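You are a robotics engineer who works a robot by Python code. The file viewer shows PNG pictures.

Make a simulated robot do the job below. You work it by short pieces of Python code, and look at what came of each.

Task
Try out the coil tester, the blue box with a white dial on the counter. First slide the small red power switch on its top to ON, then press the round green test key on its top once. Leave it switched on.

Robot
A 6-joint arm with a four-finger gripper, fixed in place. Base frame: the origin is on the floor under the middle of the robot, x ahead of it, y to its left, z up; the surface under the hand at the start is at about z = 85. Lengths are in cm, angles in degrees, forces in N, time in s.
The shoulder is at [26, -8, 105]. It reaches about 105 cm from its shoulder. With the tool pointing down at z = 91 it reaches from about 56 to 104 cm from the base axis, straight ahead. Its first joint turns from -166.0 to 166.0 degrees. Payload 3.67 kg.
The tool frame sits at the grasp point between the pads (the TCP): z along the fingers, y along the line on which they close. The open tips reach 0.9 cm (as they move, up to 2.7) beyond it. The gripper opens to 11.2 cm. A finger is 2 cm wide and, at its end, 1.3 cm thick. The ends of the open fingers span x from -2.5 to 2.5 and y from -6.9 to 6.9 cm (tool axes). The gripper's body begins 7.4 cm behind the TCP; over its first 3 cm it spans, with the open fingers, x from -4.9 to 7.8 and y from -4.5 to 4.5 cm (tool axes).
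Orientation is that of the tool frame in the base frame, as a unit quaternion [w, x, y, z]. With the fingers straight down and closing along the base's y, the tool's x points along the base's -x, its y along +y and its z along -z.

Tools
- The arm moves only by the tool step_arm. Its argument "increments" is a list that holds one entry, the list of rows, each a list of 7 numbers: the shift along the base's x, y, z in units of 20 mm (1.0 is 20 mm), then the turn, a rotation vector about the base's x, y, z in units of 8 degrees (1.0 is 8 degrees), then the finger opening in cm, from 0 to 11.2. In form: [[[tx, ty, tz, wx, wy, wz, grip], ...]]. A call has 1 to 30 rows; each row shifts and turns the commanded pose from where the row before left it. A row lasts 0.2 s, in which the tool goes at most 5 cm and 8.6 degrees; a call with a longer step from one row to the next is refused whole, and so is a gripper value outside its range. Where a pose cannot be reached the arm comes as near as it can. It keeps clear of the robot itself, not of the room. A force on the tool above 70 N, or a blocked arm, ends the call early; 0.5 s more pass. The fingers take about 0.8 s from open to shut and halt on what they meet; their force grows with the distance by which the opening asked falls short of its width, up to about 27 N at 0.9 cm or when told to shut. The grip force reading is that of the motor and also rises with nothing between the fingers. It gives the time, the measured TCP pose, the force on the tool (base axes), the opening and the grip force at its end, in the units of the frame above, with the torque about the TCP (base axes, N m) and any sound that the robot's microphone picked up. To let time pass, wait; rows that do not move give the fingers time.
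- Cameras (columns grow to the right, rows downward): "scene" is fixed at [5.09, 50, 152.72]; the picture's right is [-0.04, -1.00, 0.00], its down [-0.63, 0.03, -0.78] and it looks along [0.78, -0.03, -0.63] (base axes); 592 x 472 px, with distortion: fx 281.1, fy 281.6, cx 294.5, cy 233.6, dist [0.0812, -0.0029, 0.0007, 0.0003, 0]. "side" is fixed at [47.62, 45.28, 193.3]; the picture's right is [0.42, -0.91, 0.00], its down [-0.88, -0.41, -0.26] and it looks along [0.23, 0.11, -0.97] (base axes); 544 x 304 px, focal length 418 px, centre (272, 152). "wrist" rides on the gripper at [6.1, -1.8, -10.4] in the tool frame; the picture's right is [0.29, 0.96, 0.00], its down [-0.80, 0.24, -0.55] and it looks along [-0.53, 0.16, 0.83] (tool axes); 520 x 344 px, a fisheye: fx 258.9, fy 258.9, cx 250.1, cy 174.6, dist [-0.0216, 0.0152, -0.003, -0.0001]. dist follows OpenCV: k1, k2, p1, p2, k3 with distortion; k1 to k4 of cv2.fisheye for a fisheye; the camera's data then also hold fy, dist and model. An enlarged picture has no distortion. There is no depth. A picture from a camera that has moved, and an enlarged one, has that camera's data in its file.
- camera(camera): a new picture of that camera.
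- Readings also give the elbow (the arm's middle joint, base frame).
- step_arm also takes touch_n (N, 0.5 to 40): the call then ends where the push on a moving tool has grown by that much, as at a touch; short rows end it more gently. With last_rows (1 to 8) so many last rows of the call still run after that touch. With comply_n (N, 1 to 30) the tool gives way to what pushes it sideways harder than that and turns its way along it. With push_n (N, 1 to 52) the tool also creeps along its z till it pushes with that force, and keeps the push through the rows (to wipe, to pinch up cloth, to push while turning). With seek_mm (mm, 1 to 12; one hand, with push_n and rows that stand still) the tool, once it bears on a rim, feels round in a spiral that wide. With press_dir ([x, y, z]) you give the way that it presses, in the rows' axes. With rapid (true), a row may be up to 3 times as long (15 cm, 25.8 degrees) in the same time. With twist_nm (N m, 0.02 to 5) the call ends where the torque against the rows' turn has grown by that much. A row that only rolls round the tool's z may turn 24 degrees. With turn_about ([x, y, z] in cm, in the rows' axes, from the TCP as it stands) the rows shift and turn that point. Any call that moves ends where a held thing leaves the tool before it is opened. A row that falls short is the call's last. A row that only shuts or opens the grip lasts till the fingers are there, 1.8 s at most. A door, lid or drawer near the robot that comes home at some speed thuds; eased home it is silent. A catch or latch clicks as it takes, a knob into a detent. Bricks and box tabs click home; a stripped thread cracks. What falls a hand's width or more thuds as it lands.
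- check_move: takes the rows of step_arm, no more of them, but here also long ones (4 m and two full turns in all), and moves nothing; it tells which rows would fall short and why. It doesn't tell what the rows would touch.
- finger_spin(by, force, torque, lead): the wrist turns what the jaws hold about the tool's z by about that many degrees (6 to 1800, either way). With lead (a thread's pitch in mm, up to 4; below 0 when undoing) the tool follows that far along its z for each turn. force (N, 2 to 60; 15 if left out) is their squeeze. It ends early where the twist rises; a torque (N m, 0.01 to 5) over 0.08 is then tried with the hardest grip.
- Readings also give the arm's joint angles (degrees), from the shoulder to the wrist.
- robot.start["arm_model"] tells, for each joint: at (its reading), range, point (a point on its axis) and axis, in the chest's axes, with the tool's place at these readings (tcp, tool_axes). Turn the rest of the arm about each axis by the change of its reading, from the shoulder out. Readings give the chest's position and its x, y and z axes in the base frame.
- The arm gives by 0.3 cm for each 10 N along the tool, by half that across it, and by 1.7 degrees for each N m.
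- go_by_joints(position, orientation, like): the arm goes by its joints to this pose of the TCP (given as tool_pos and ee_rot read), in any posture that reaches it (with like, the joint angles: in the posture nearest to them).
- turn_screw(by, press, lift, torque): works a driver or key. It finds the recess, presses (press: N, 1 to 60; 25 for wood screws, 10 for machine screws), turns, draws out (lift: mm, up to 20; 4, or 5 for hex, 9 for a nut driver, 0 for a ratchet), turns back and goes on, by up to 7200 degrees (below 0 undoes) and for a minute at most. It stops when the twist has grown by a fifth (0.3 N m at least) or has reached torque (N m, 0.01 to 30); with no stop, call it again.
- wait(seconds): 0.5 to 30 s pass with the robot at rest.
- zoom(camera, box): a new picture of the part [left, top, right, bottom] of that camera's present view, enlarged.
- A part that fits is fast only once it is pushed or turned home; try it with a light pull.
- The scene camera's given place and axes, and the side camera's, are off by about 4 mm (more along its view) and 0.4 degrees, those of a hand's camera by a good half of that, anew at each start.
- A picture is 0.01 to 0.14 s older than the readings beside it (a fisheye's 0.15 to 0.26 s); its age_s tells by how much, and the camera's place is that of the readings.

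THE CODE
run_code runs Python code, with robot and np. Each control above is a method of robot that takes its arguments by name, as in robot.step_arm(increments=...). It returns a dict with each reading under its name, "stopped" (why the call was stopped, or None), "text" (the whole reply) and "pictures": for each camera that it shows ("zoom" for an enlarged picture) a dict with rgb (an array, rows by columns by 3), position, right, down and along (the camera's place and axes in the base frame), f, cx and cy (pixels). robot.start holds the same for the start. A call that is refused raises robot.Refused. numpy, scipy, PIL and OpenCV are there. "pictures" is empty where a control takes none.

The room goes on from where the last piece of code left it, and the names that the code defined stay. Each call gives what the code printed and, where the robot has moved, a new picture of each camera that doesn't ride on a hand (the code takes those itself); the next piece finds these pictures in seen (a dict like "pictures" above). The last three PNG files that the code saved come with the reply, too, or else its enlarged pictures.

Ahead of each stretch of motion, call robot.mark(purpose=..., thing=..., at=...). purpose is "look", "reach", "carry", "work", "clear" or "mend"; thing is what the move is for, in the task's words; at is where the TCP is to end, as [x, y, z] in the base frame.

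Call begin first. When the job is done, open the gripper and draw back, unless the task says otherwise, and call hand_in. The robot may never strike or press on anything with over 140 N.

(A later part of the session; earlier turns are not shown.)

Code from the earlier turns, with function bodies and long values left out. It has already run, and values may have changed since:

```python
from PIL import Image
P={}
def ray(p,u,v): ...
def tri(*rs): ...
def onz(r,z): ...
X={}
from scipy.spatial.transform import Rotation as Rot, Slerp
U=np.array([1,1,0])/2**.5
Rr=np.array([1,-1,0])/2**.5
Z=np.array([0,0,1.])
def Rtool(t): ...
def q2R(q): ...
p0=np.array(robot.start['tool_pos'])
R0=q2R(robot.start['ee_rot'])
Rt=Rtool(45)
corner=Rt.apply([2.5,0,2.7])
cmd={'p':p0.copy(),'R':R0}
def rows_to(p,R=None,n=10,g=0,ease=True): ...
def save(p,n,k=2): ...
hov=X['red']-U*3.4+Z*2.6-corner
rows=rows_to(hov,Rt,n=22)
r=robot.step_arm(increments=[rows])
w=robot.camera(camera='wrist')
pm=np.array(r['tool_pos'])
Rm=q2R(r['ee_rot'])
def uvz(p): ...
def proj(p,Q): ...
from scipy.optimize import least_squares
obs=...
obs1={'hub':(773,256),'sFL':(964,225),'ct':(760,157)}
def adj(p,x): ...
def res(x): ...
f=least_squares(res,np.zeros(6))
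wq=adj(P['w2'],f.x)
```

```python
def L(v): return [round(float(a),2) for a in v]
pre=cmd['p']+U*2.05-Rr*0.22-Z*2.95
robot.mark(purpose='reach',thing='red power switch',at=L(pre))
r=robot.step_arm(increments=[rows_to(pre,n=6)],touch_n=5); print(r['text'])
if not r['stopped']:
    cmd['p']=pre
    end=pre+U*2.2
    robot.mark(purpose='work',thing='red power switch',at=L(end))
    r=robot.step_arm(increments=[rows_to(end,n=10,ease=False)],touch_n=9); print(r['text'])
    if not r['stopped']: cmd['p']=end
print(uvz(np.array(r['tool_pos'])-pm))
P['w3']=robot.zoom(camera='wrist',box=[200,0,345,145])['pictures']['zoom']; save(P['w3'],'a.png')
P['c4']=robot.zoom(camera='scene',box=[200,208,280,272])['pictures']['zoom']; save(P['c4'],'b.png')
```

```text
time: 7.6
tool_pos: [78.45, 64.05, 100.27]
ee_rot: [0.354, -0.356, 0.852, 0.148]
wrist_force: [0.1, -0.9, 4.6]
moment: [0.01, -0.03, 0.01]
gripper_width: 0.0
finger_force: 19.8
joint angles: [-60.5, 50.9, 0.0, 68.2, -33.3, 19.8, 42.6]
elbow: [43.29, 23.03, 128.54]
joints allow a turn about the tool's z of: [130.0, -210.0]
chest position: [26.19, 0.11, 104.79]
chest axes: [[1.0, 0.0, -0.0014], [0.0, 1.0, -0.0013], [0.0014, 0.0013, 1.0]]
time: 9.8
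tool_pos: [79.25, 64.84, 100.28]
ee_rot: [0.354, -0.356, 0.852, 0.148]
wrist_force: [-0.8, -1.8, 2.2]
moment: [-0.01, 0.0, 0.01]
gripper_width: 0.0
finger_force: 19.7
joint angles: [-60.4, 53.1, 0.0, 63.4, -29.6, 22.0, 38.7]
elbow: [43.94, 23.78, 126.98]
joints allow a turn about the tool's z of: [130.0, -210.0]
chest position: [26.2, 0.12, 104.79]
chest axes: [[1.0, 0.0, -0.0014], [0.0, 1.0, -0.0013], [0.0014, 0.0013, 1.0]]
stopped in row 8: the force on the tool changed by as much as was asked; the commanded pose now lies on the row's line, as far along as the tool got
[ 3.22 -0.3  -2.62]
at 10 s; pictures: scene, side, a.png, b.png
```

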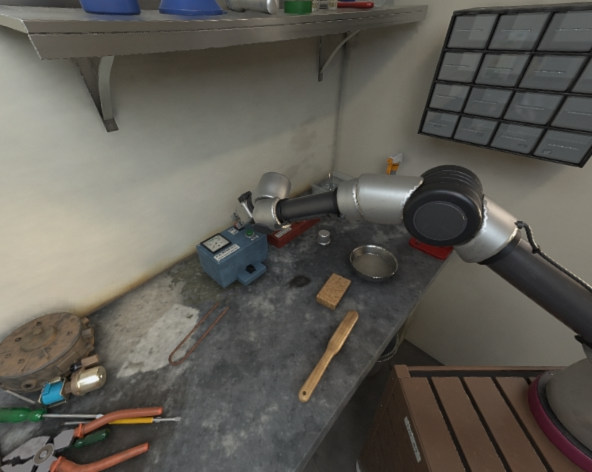

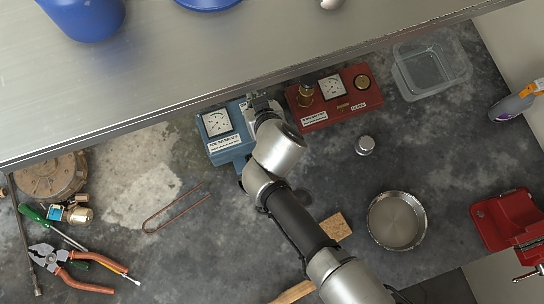

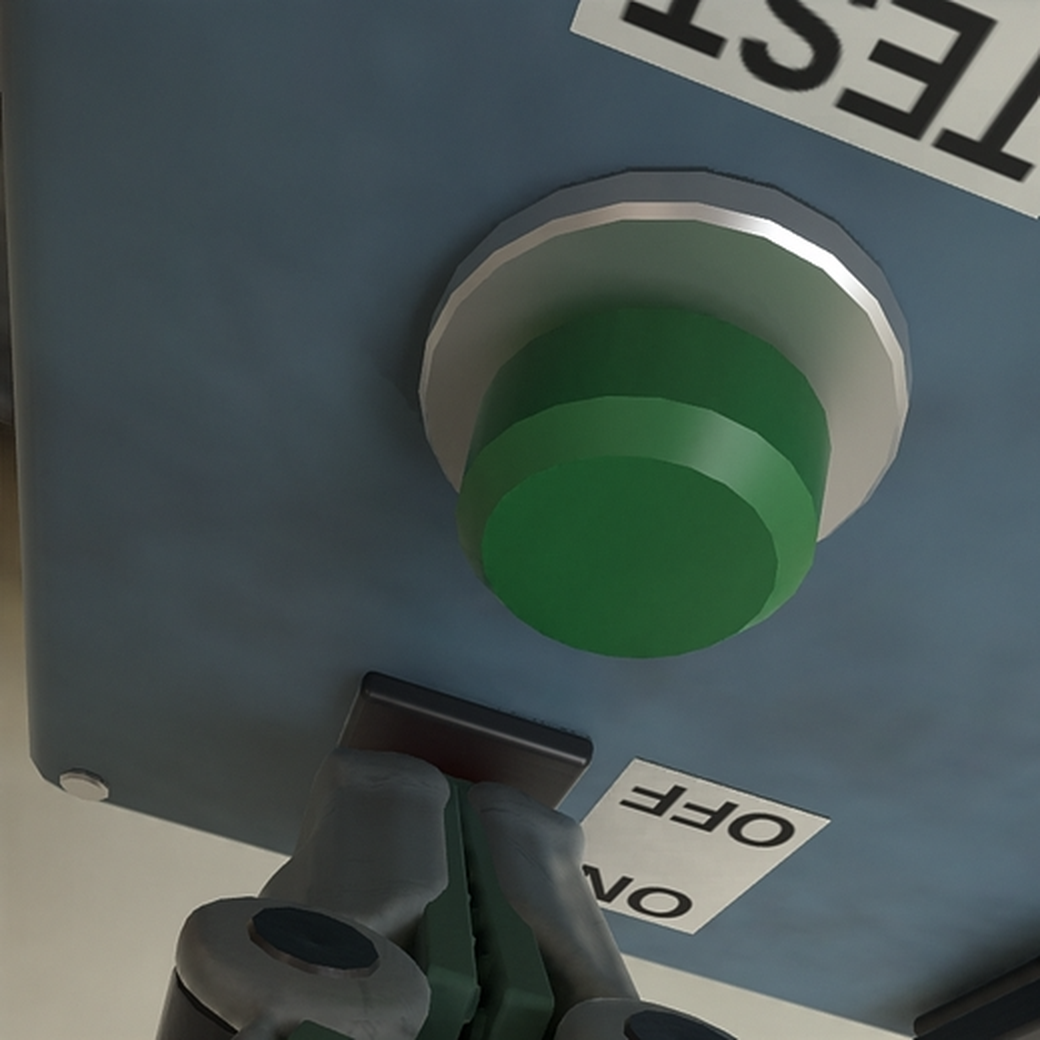

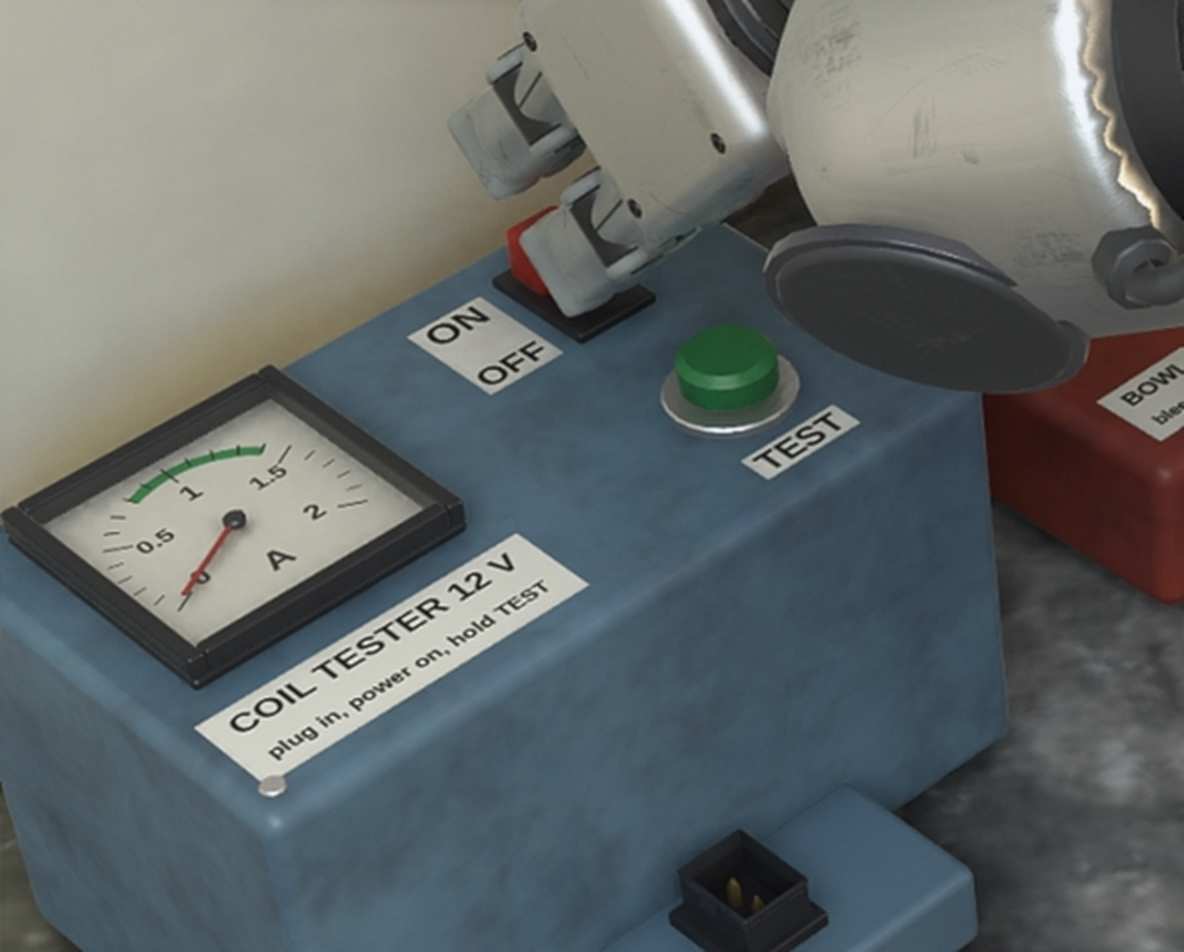

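```python
pm2=np.array(r['tool_pos']);Rm2=q2R(r['ee_rot'])
P['s4']=robot.zoom(camera='side',box=[228,85,288,119])['pictures']['zoom']; save(P['s4'],'a.png')
P['c5']=robot.zoom(camera='scene',box=[226,208,262,237])['pictures']['zoom']; save(P['c5'],'b.png')
obs3={'screwBR':(85,786),'green':(630,566),'plFL':(590,760),'plFR':(366,688),'lab1':(694,934),'lab2':(831,821),'lab3':(636,759),'t1':(1038,217),'t4':(570,30)}
def res3(x):
    q=adj(P['w3'],x);o=[]
    for k,a in obs3.items():
        oo,d=ray(q,a[0]/2-.25,a[1]/2-.25); o+=list(np.cross(X[k]-oo,d)/0.04)
    return np.r_[o,(x[3:]-f.x[3:])/0.2]
f3=least_squares(res3,f.x); print(f3.x,uvz(f3.x[:3]),np.abs(f3.fun).max())
wq3=adj(P['w3'],f3.x)
for k,(a,b) in {'lowLtip':((578,826),(570,317)),'lowL2':((565,815),(575,317))}.items():
    q,e=tri(ray(wq3,a[0]/2-.25,a[1]/2-.25),ray(P['c4'],b[0]/2-.25,b[1]/2-.25)); print(k,uvz(q),np.array(e),Rm2.inv().apply(q-pm2))
for z in (95.6,95.8,96,96.2,96.4): print(uvz(onz(ray(wq3,230,390),z)))
print('knob corner before/after',uvz(onz(ray(P['c2'],546/2,254/2),96.5)),uvz(onz(ray(P['c4'],508/2,229/2),96.5)))
o,d=ray(wq,487/2,782/2); print('knob top front edge',uvz(o+d*(101.87-o@U)/(d@U)))
```

```text
[ 0.27 -0.29 -0.64 -0.43  0.59 -0.29] [-0.01  0.4  -0.64] 1.2148398966089768
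lowLtip [101.56   9.32  95.96] [0.03 0.03] [3.28 0.87 2.82]
lowL2 [101.58   9.46  95.88] [0.03 0.03] [3.33 0.73 2.88]
[102.07  10.4   95.6 ]
[101.73  10.46  95.8 ]
[101.39  10.52  96.  ]
[101.05  10.58  96.2 ]
[100.71  10.64  96.4 ]
knob corner before/after [103.09   9.97  96.5 ] [104.45   9.98  96.5 ]
knob top front edge [101.87   9.72  96.62]
at 10 s; pictures: a.png, b.png
```

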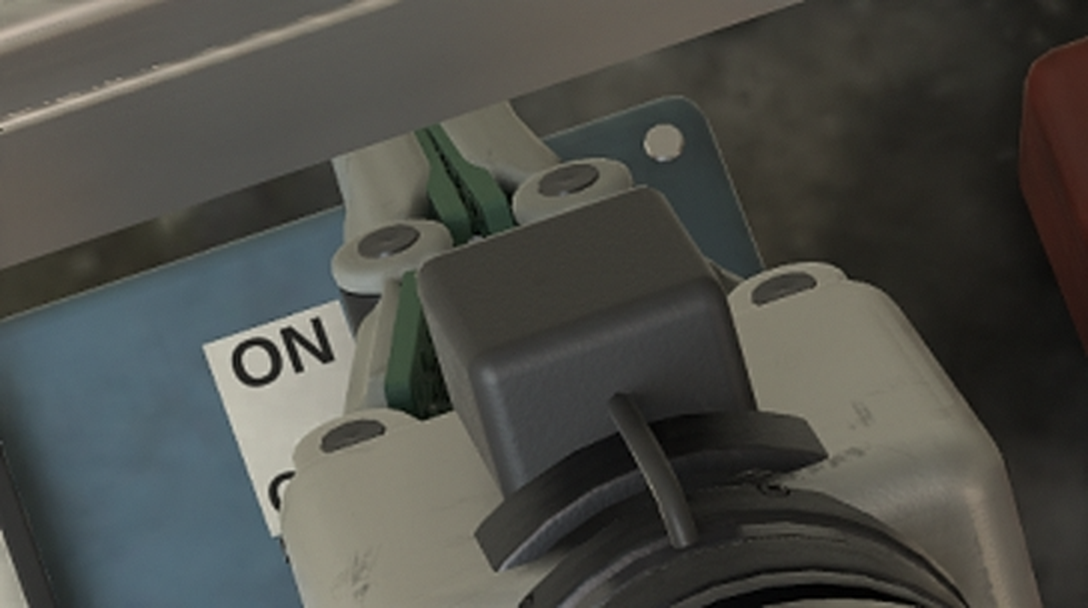

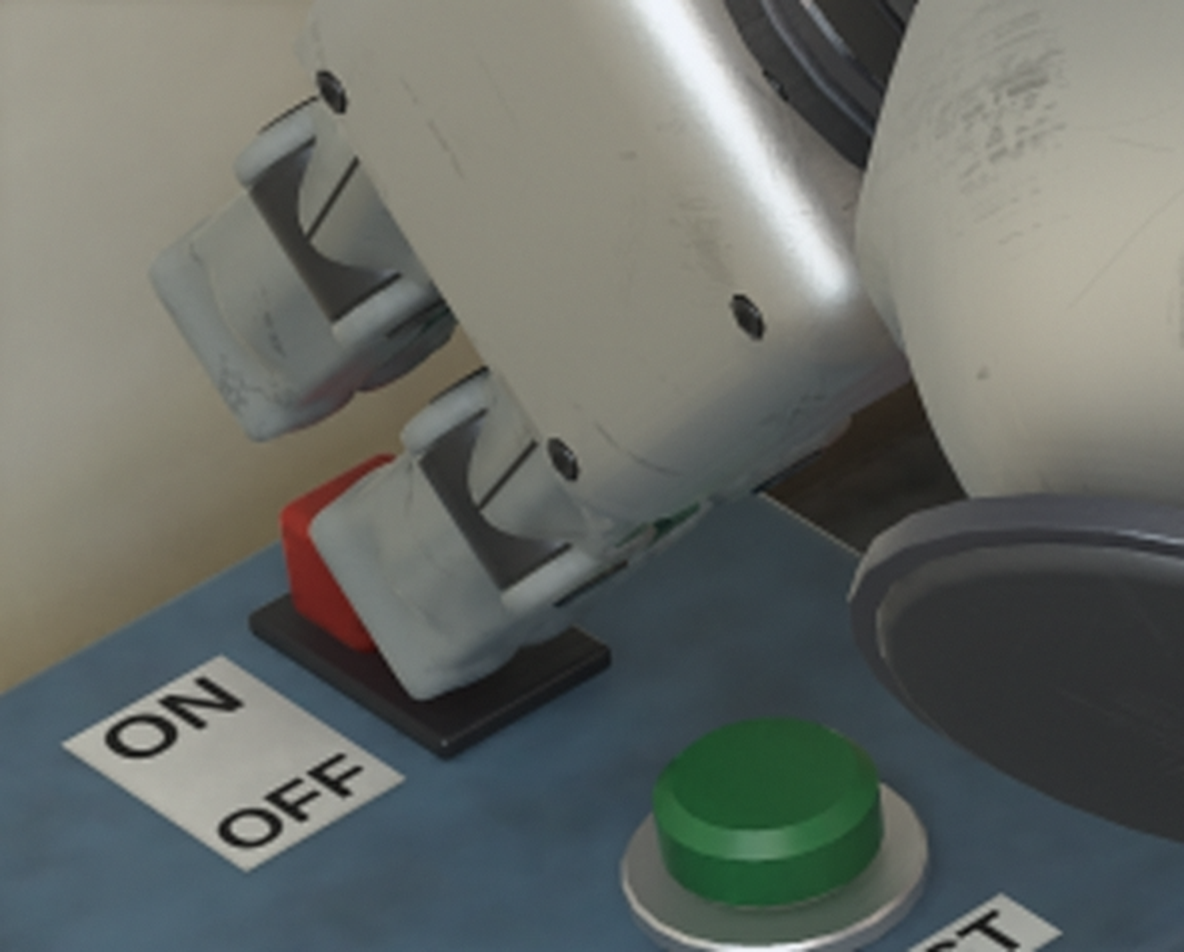

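```python
s=np.linspace(0,1,8); s=s*s*(3-2*s)
B=np.array([2*t*(1-t)*(-U*1.2+Z*2.6)+t*t*(-U*4.15+Z*2.3) for t in s])
rows=[[*(d/2),0,0,0,0] for d in np.diff(B,axis=0)]
robot.mark(purpose='reach',thing='green test key',at=L(pm2+B[-1]))
r=robot.step_arm(increments=[rows]); print(r['text'])
pm3=np.array(r['tool_pos']); print(uvz(pm3-pm2))
P['w4']=robot.zoom(camera='wrist',box=[200,0,345,145])['pictures']['zoom']; save(P['w4'],'a.png')
P['c6']=robot.zoom(camera='scene',box=[226,211,266,243])['pictures']['zoom']; save(P['c6'],'b.png')
P['s5']=robot.zoom(camera='side',box=[208,88,298,139])['pictures']['zoom']; save(P['s5'],'c.png')
```

```text
time: 11.6
tool_pos: [76.5, 61.93, 102.44]
ee_rot: [0.353, -0.355, 0.853, 0.148]
wrist_force: [0.2, -0.6, -1.3]
moment: [-0.01, -0.01, 0.01]
gripper_width: 0.0
finger_force: 22.3
joint angles: [-60.9, 45.2, 0.0, 76.4, -38.0, 18.0, 47.8]
elbow: [42.04, 20.79, 132.02]
joints allow a turn about the tool's z of: [120.0, -220.0]
chest position: [26.2, 0.12, 104.78]
chest axes: [[1.0, 0.0, -0.0015], [0.0, 1.0, -0.0014], [0.0015, 0.0014, 1.0]]
[-4.    0.11  2.16]
at 12 s; pictures: scene, side, a.png, b.png, c.png
```

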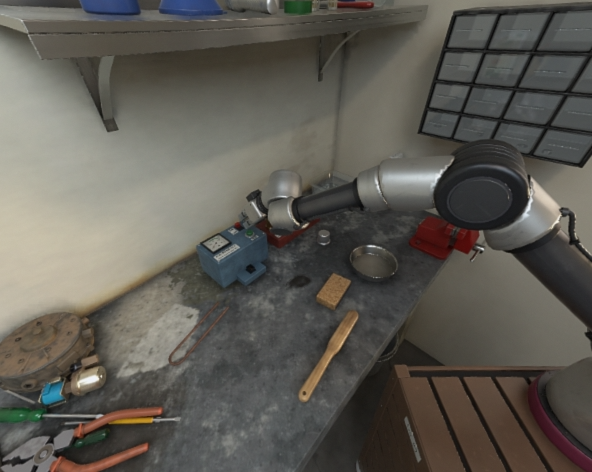

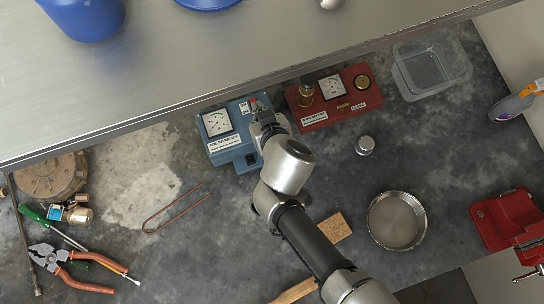

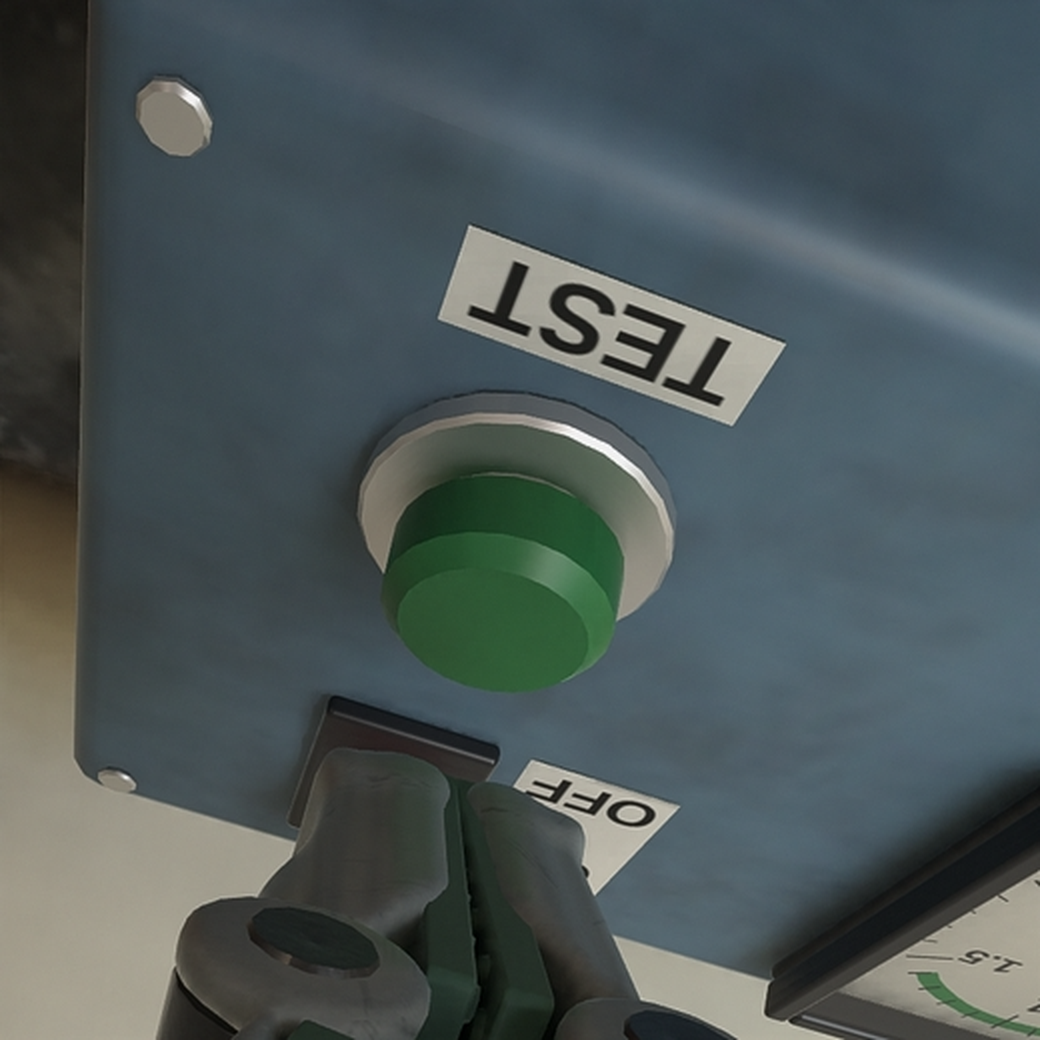

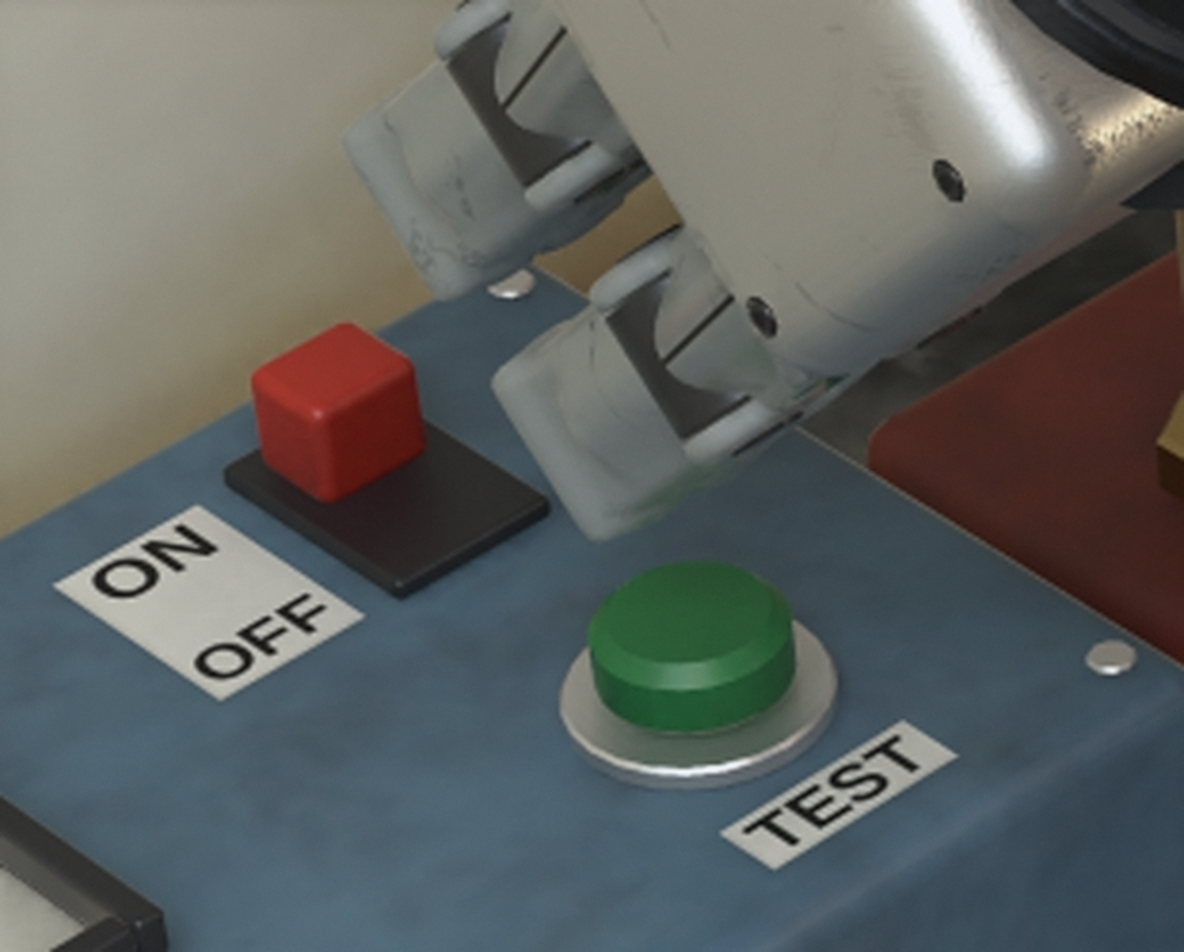

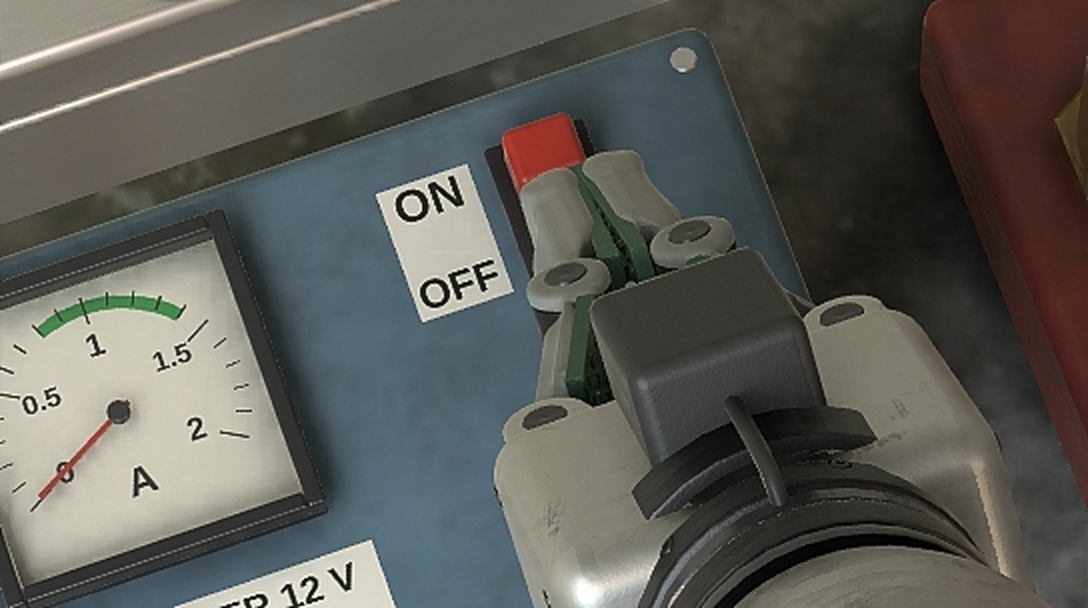

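```python
dz=[0.4,0.4,0.3]+[0.16]*11
rows=[[*((-Z*d+(-Rr*0.04 if i<3 else 0))/2),0,0,0,0] for i,d in enumerate(dz)]
robot.mark(purpose='work',thing='green test key',at=L(pm3-Z*2.0))
r=robot.step_arm(increments=[rows],touch_n=12); print(r['text'])
pm4=np.array(r['tool_pos']); print(uvz(pm4-pm3))
P['w5']=robot.zoom(camera='wrist',box=[200,0,345,145])['pictures']['zoom']
P['c7']=robot.zoom(camera='scene',box=[226,211,266,243])['pictures']['zoom']
save(P['w5'],'a.png',1); save(P['c7'],'b.png',1)
```

```text
time: 14.6
tool_pos: [76.32, 61.93, 100.66]
ee_rot: [0.356, -0.356, 0.852, 0.148]
wrist_force: [0.3, 0.5, 2.5]
moment: [-0.03, 0.01, 0.02]
gripper_width: 0.0
finger_force: 19.6
joint angles: [-60.6, 45.9, 0.0, 78.7, -45.0, 15.4, 54.8]
elbow: [42.18, 20.99, 131.5]
joints allow a turn about the tool's z of: [120.0, -230.0]
chest position: [26.2, 0.11, 104.79]
chest axes: [[1.0, 0.0, -0.0014], [0.0, 1.0, -0.0012], [0.0014, 0.0012, 1.0]]
heard: click
stopped in row 13: the force on the tool changed by as much as was asked; the commanded pose now lies on the row's line, as far along as the tool got
[-0.13 -0.13 -1.78]
at 15 s; pictures: scene, side, a.png, b.png
```

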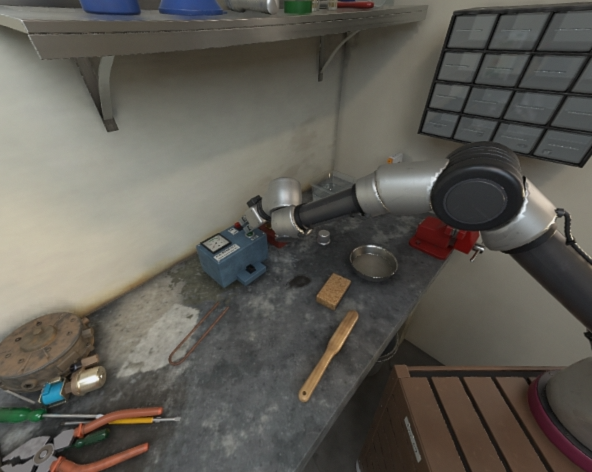

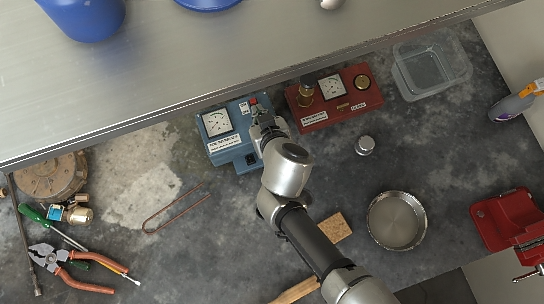

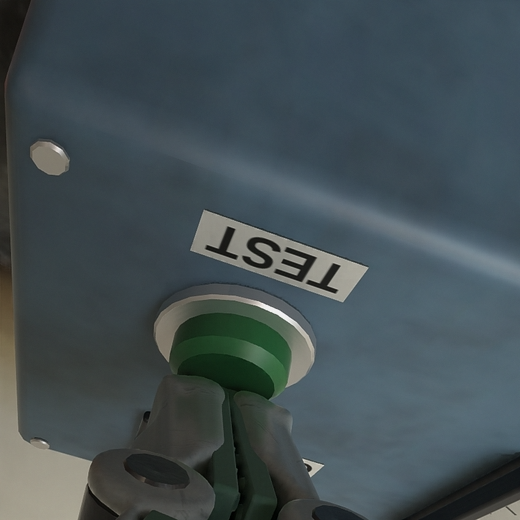

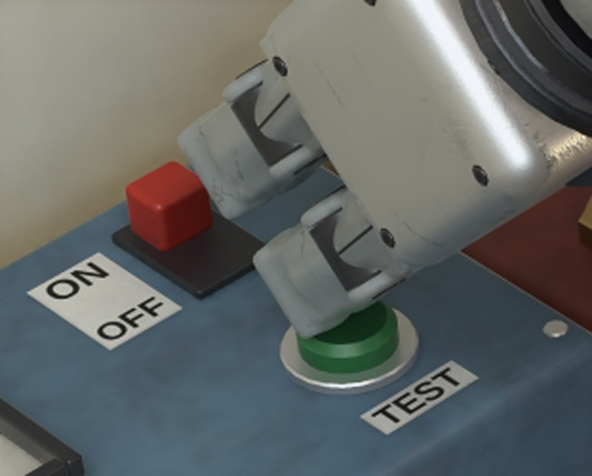

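```python
s=np.linspace(0,1,13); s=s*s*(3-2*s)
B=np.array([2*t*(1-t)*(-U*1+Z*7)+t*t*(-U*16+Z*13) for t in s])
rows=[[*(d/2),0,0,0,0 if i<5 else 11.2] for i,d in enumerate(np.diff(B,axis=0))]
print(robot.check_move(increments=[rows])['text'])
robot.mark(purpose='clear',thing='coil tester',at=L(pm4+B[-1]))
r=robot.step_arm(increments=[rows]); print(r['text'])
save(robot.zoom(camera='side',box=[208,88,298,139])['pictures']['zoom'],'a.png')
save(robot.zoom(camera='scene',box=[200,208,280,272])['pictures']['zoom'],'b.png')
```

```text
every row is in reach
time: 17.4
tool_pos: [64.99, 50.75, 113.61]
ee_rot: [0.352, -0.353, 0.854, 0.146]
wrist_force: [-0.4, 0.2, -0.8]
moment: [0.0, 0.0, -0.05]
gripper_width: 11.2
finger_force: 0.1
joint angles: [-65.0, 18.9, 0.0, 104.7, -47.4, 19.1, 60.3]
elbow: [33.2, 7.81, 144.1]
joints allow a turn about the tool's z of: [110.0, -230.0]
chest position: [26.19, 0.08, 104.98]
chest axes: [[1.0, 0.0, -0.0013], [0.0, 1.0, -0.0009], [0.0013, 0.0009, 1.0]]
at 17 s; pictures: scene, side, a.png, b.png
```

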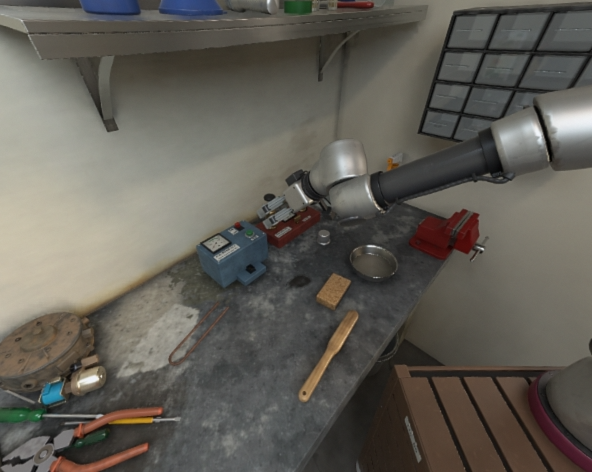

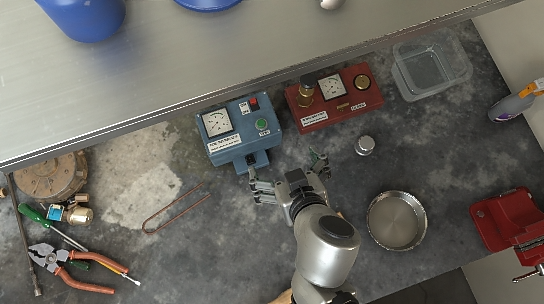

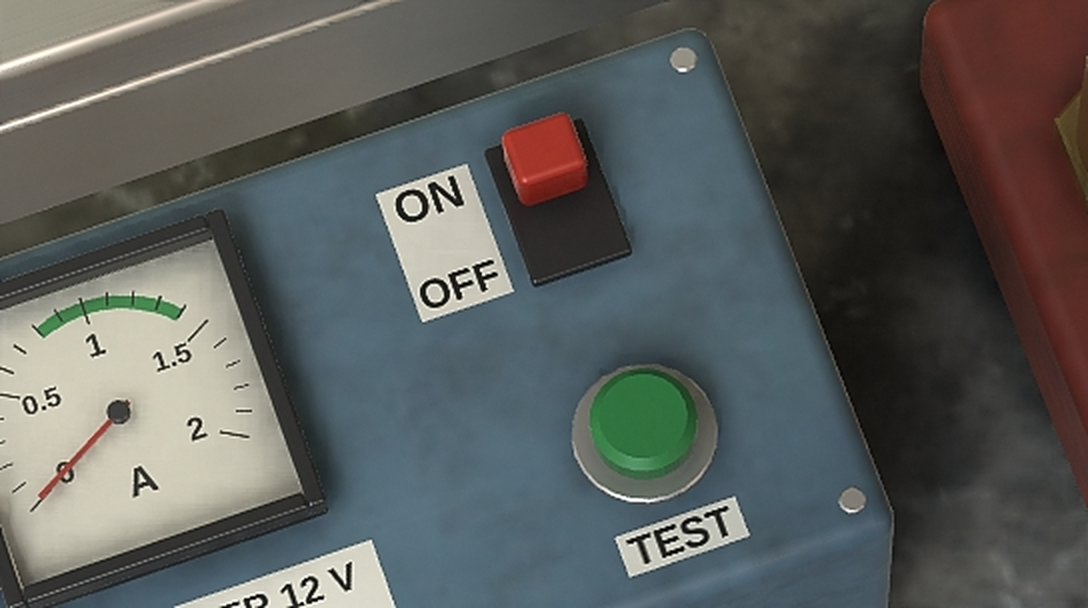

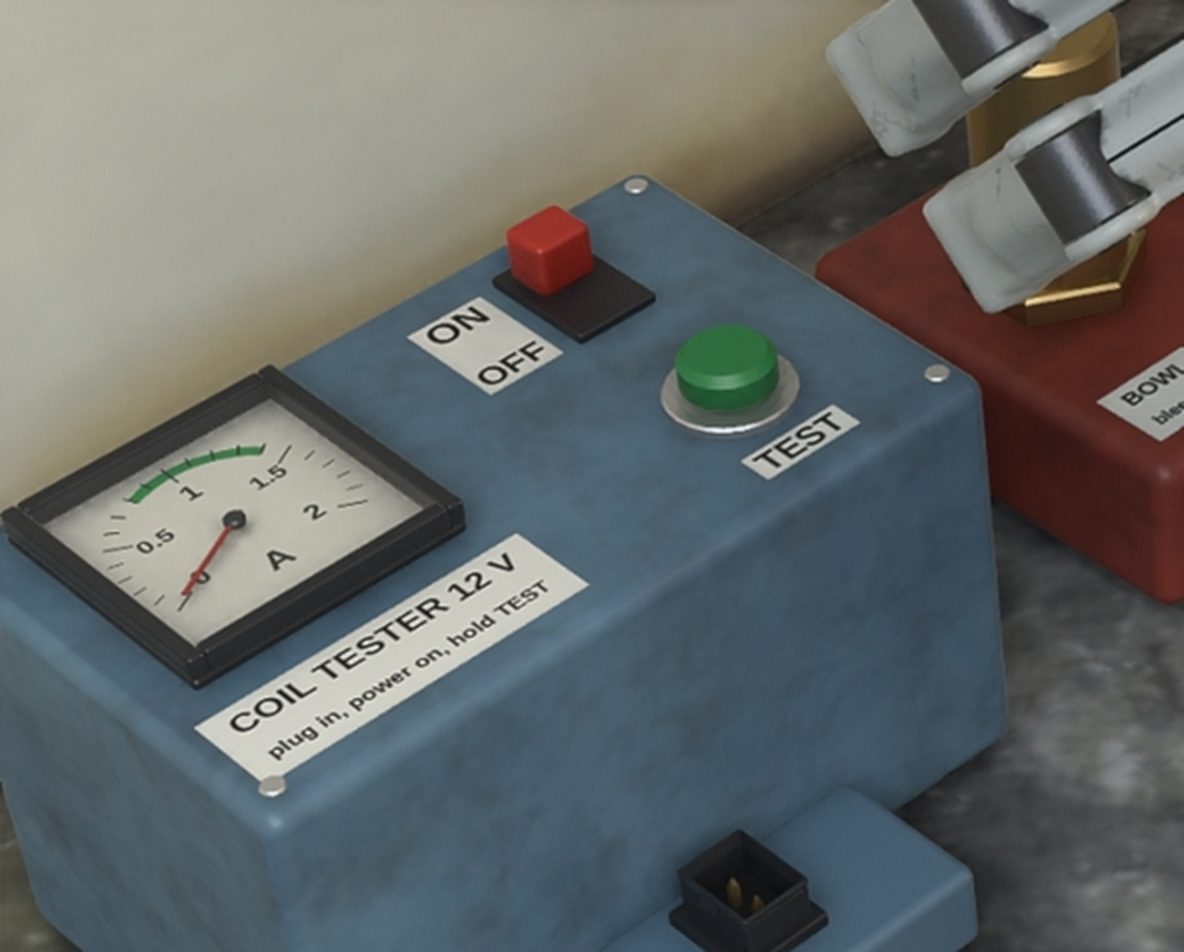

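Request:
hand_in()

```text
Handed in.
```

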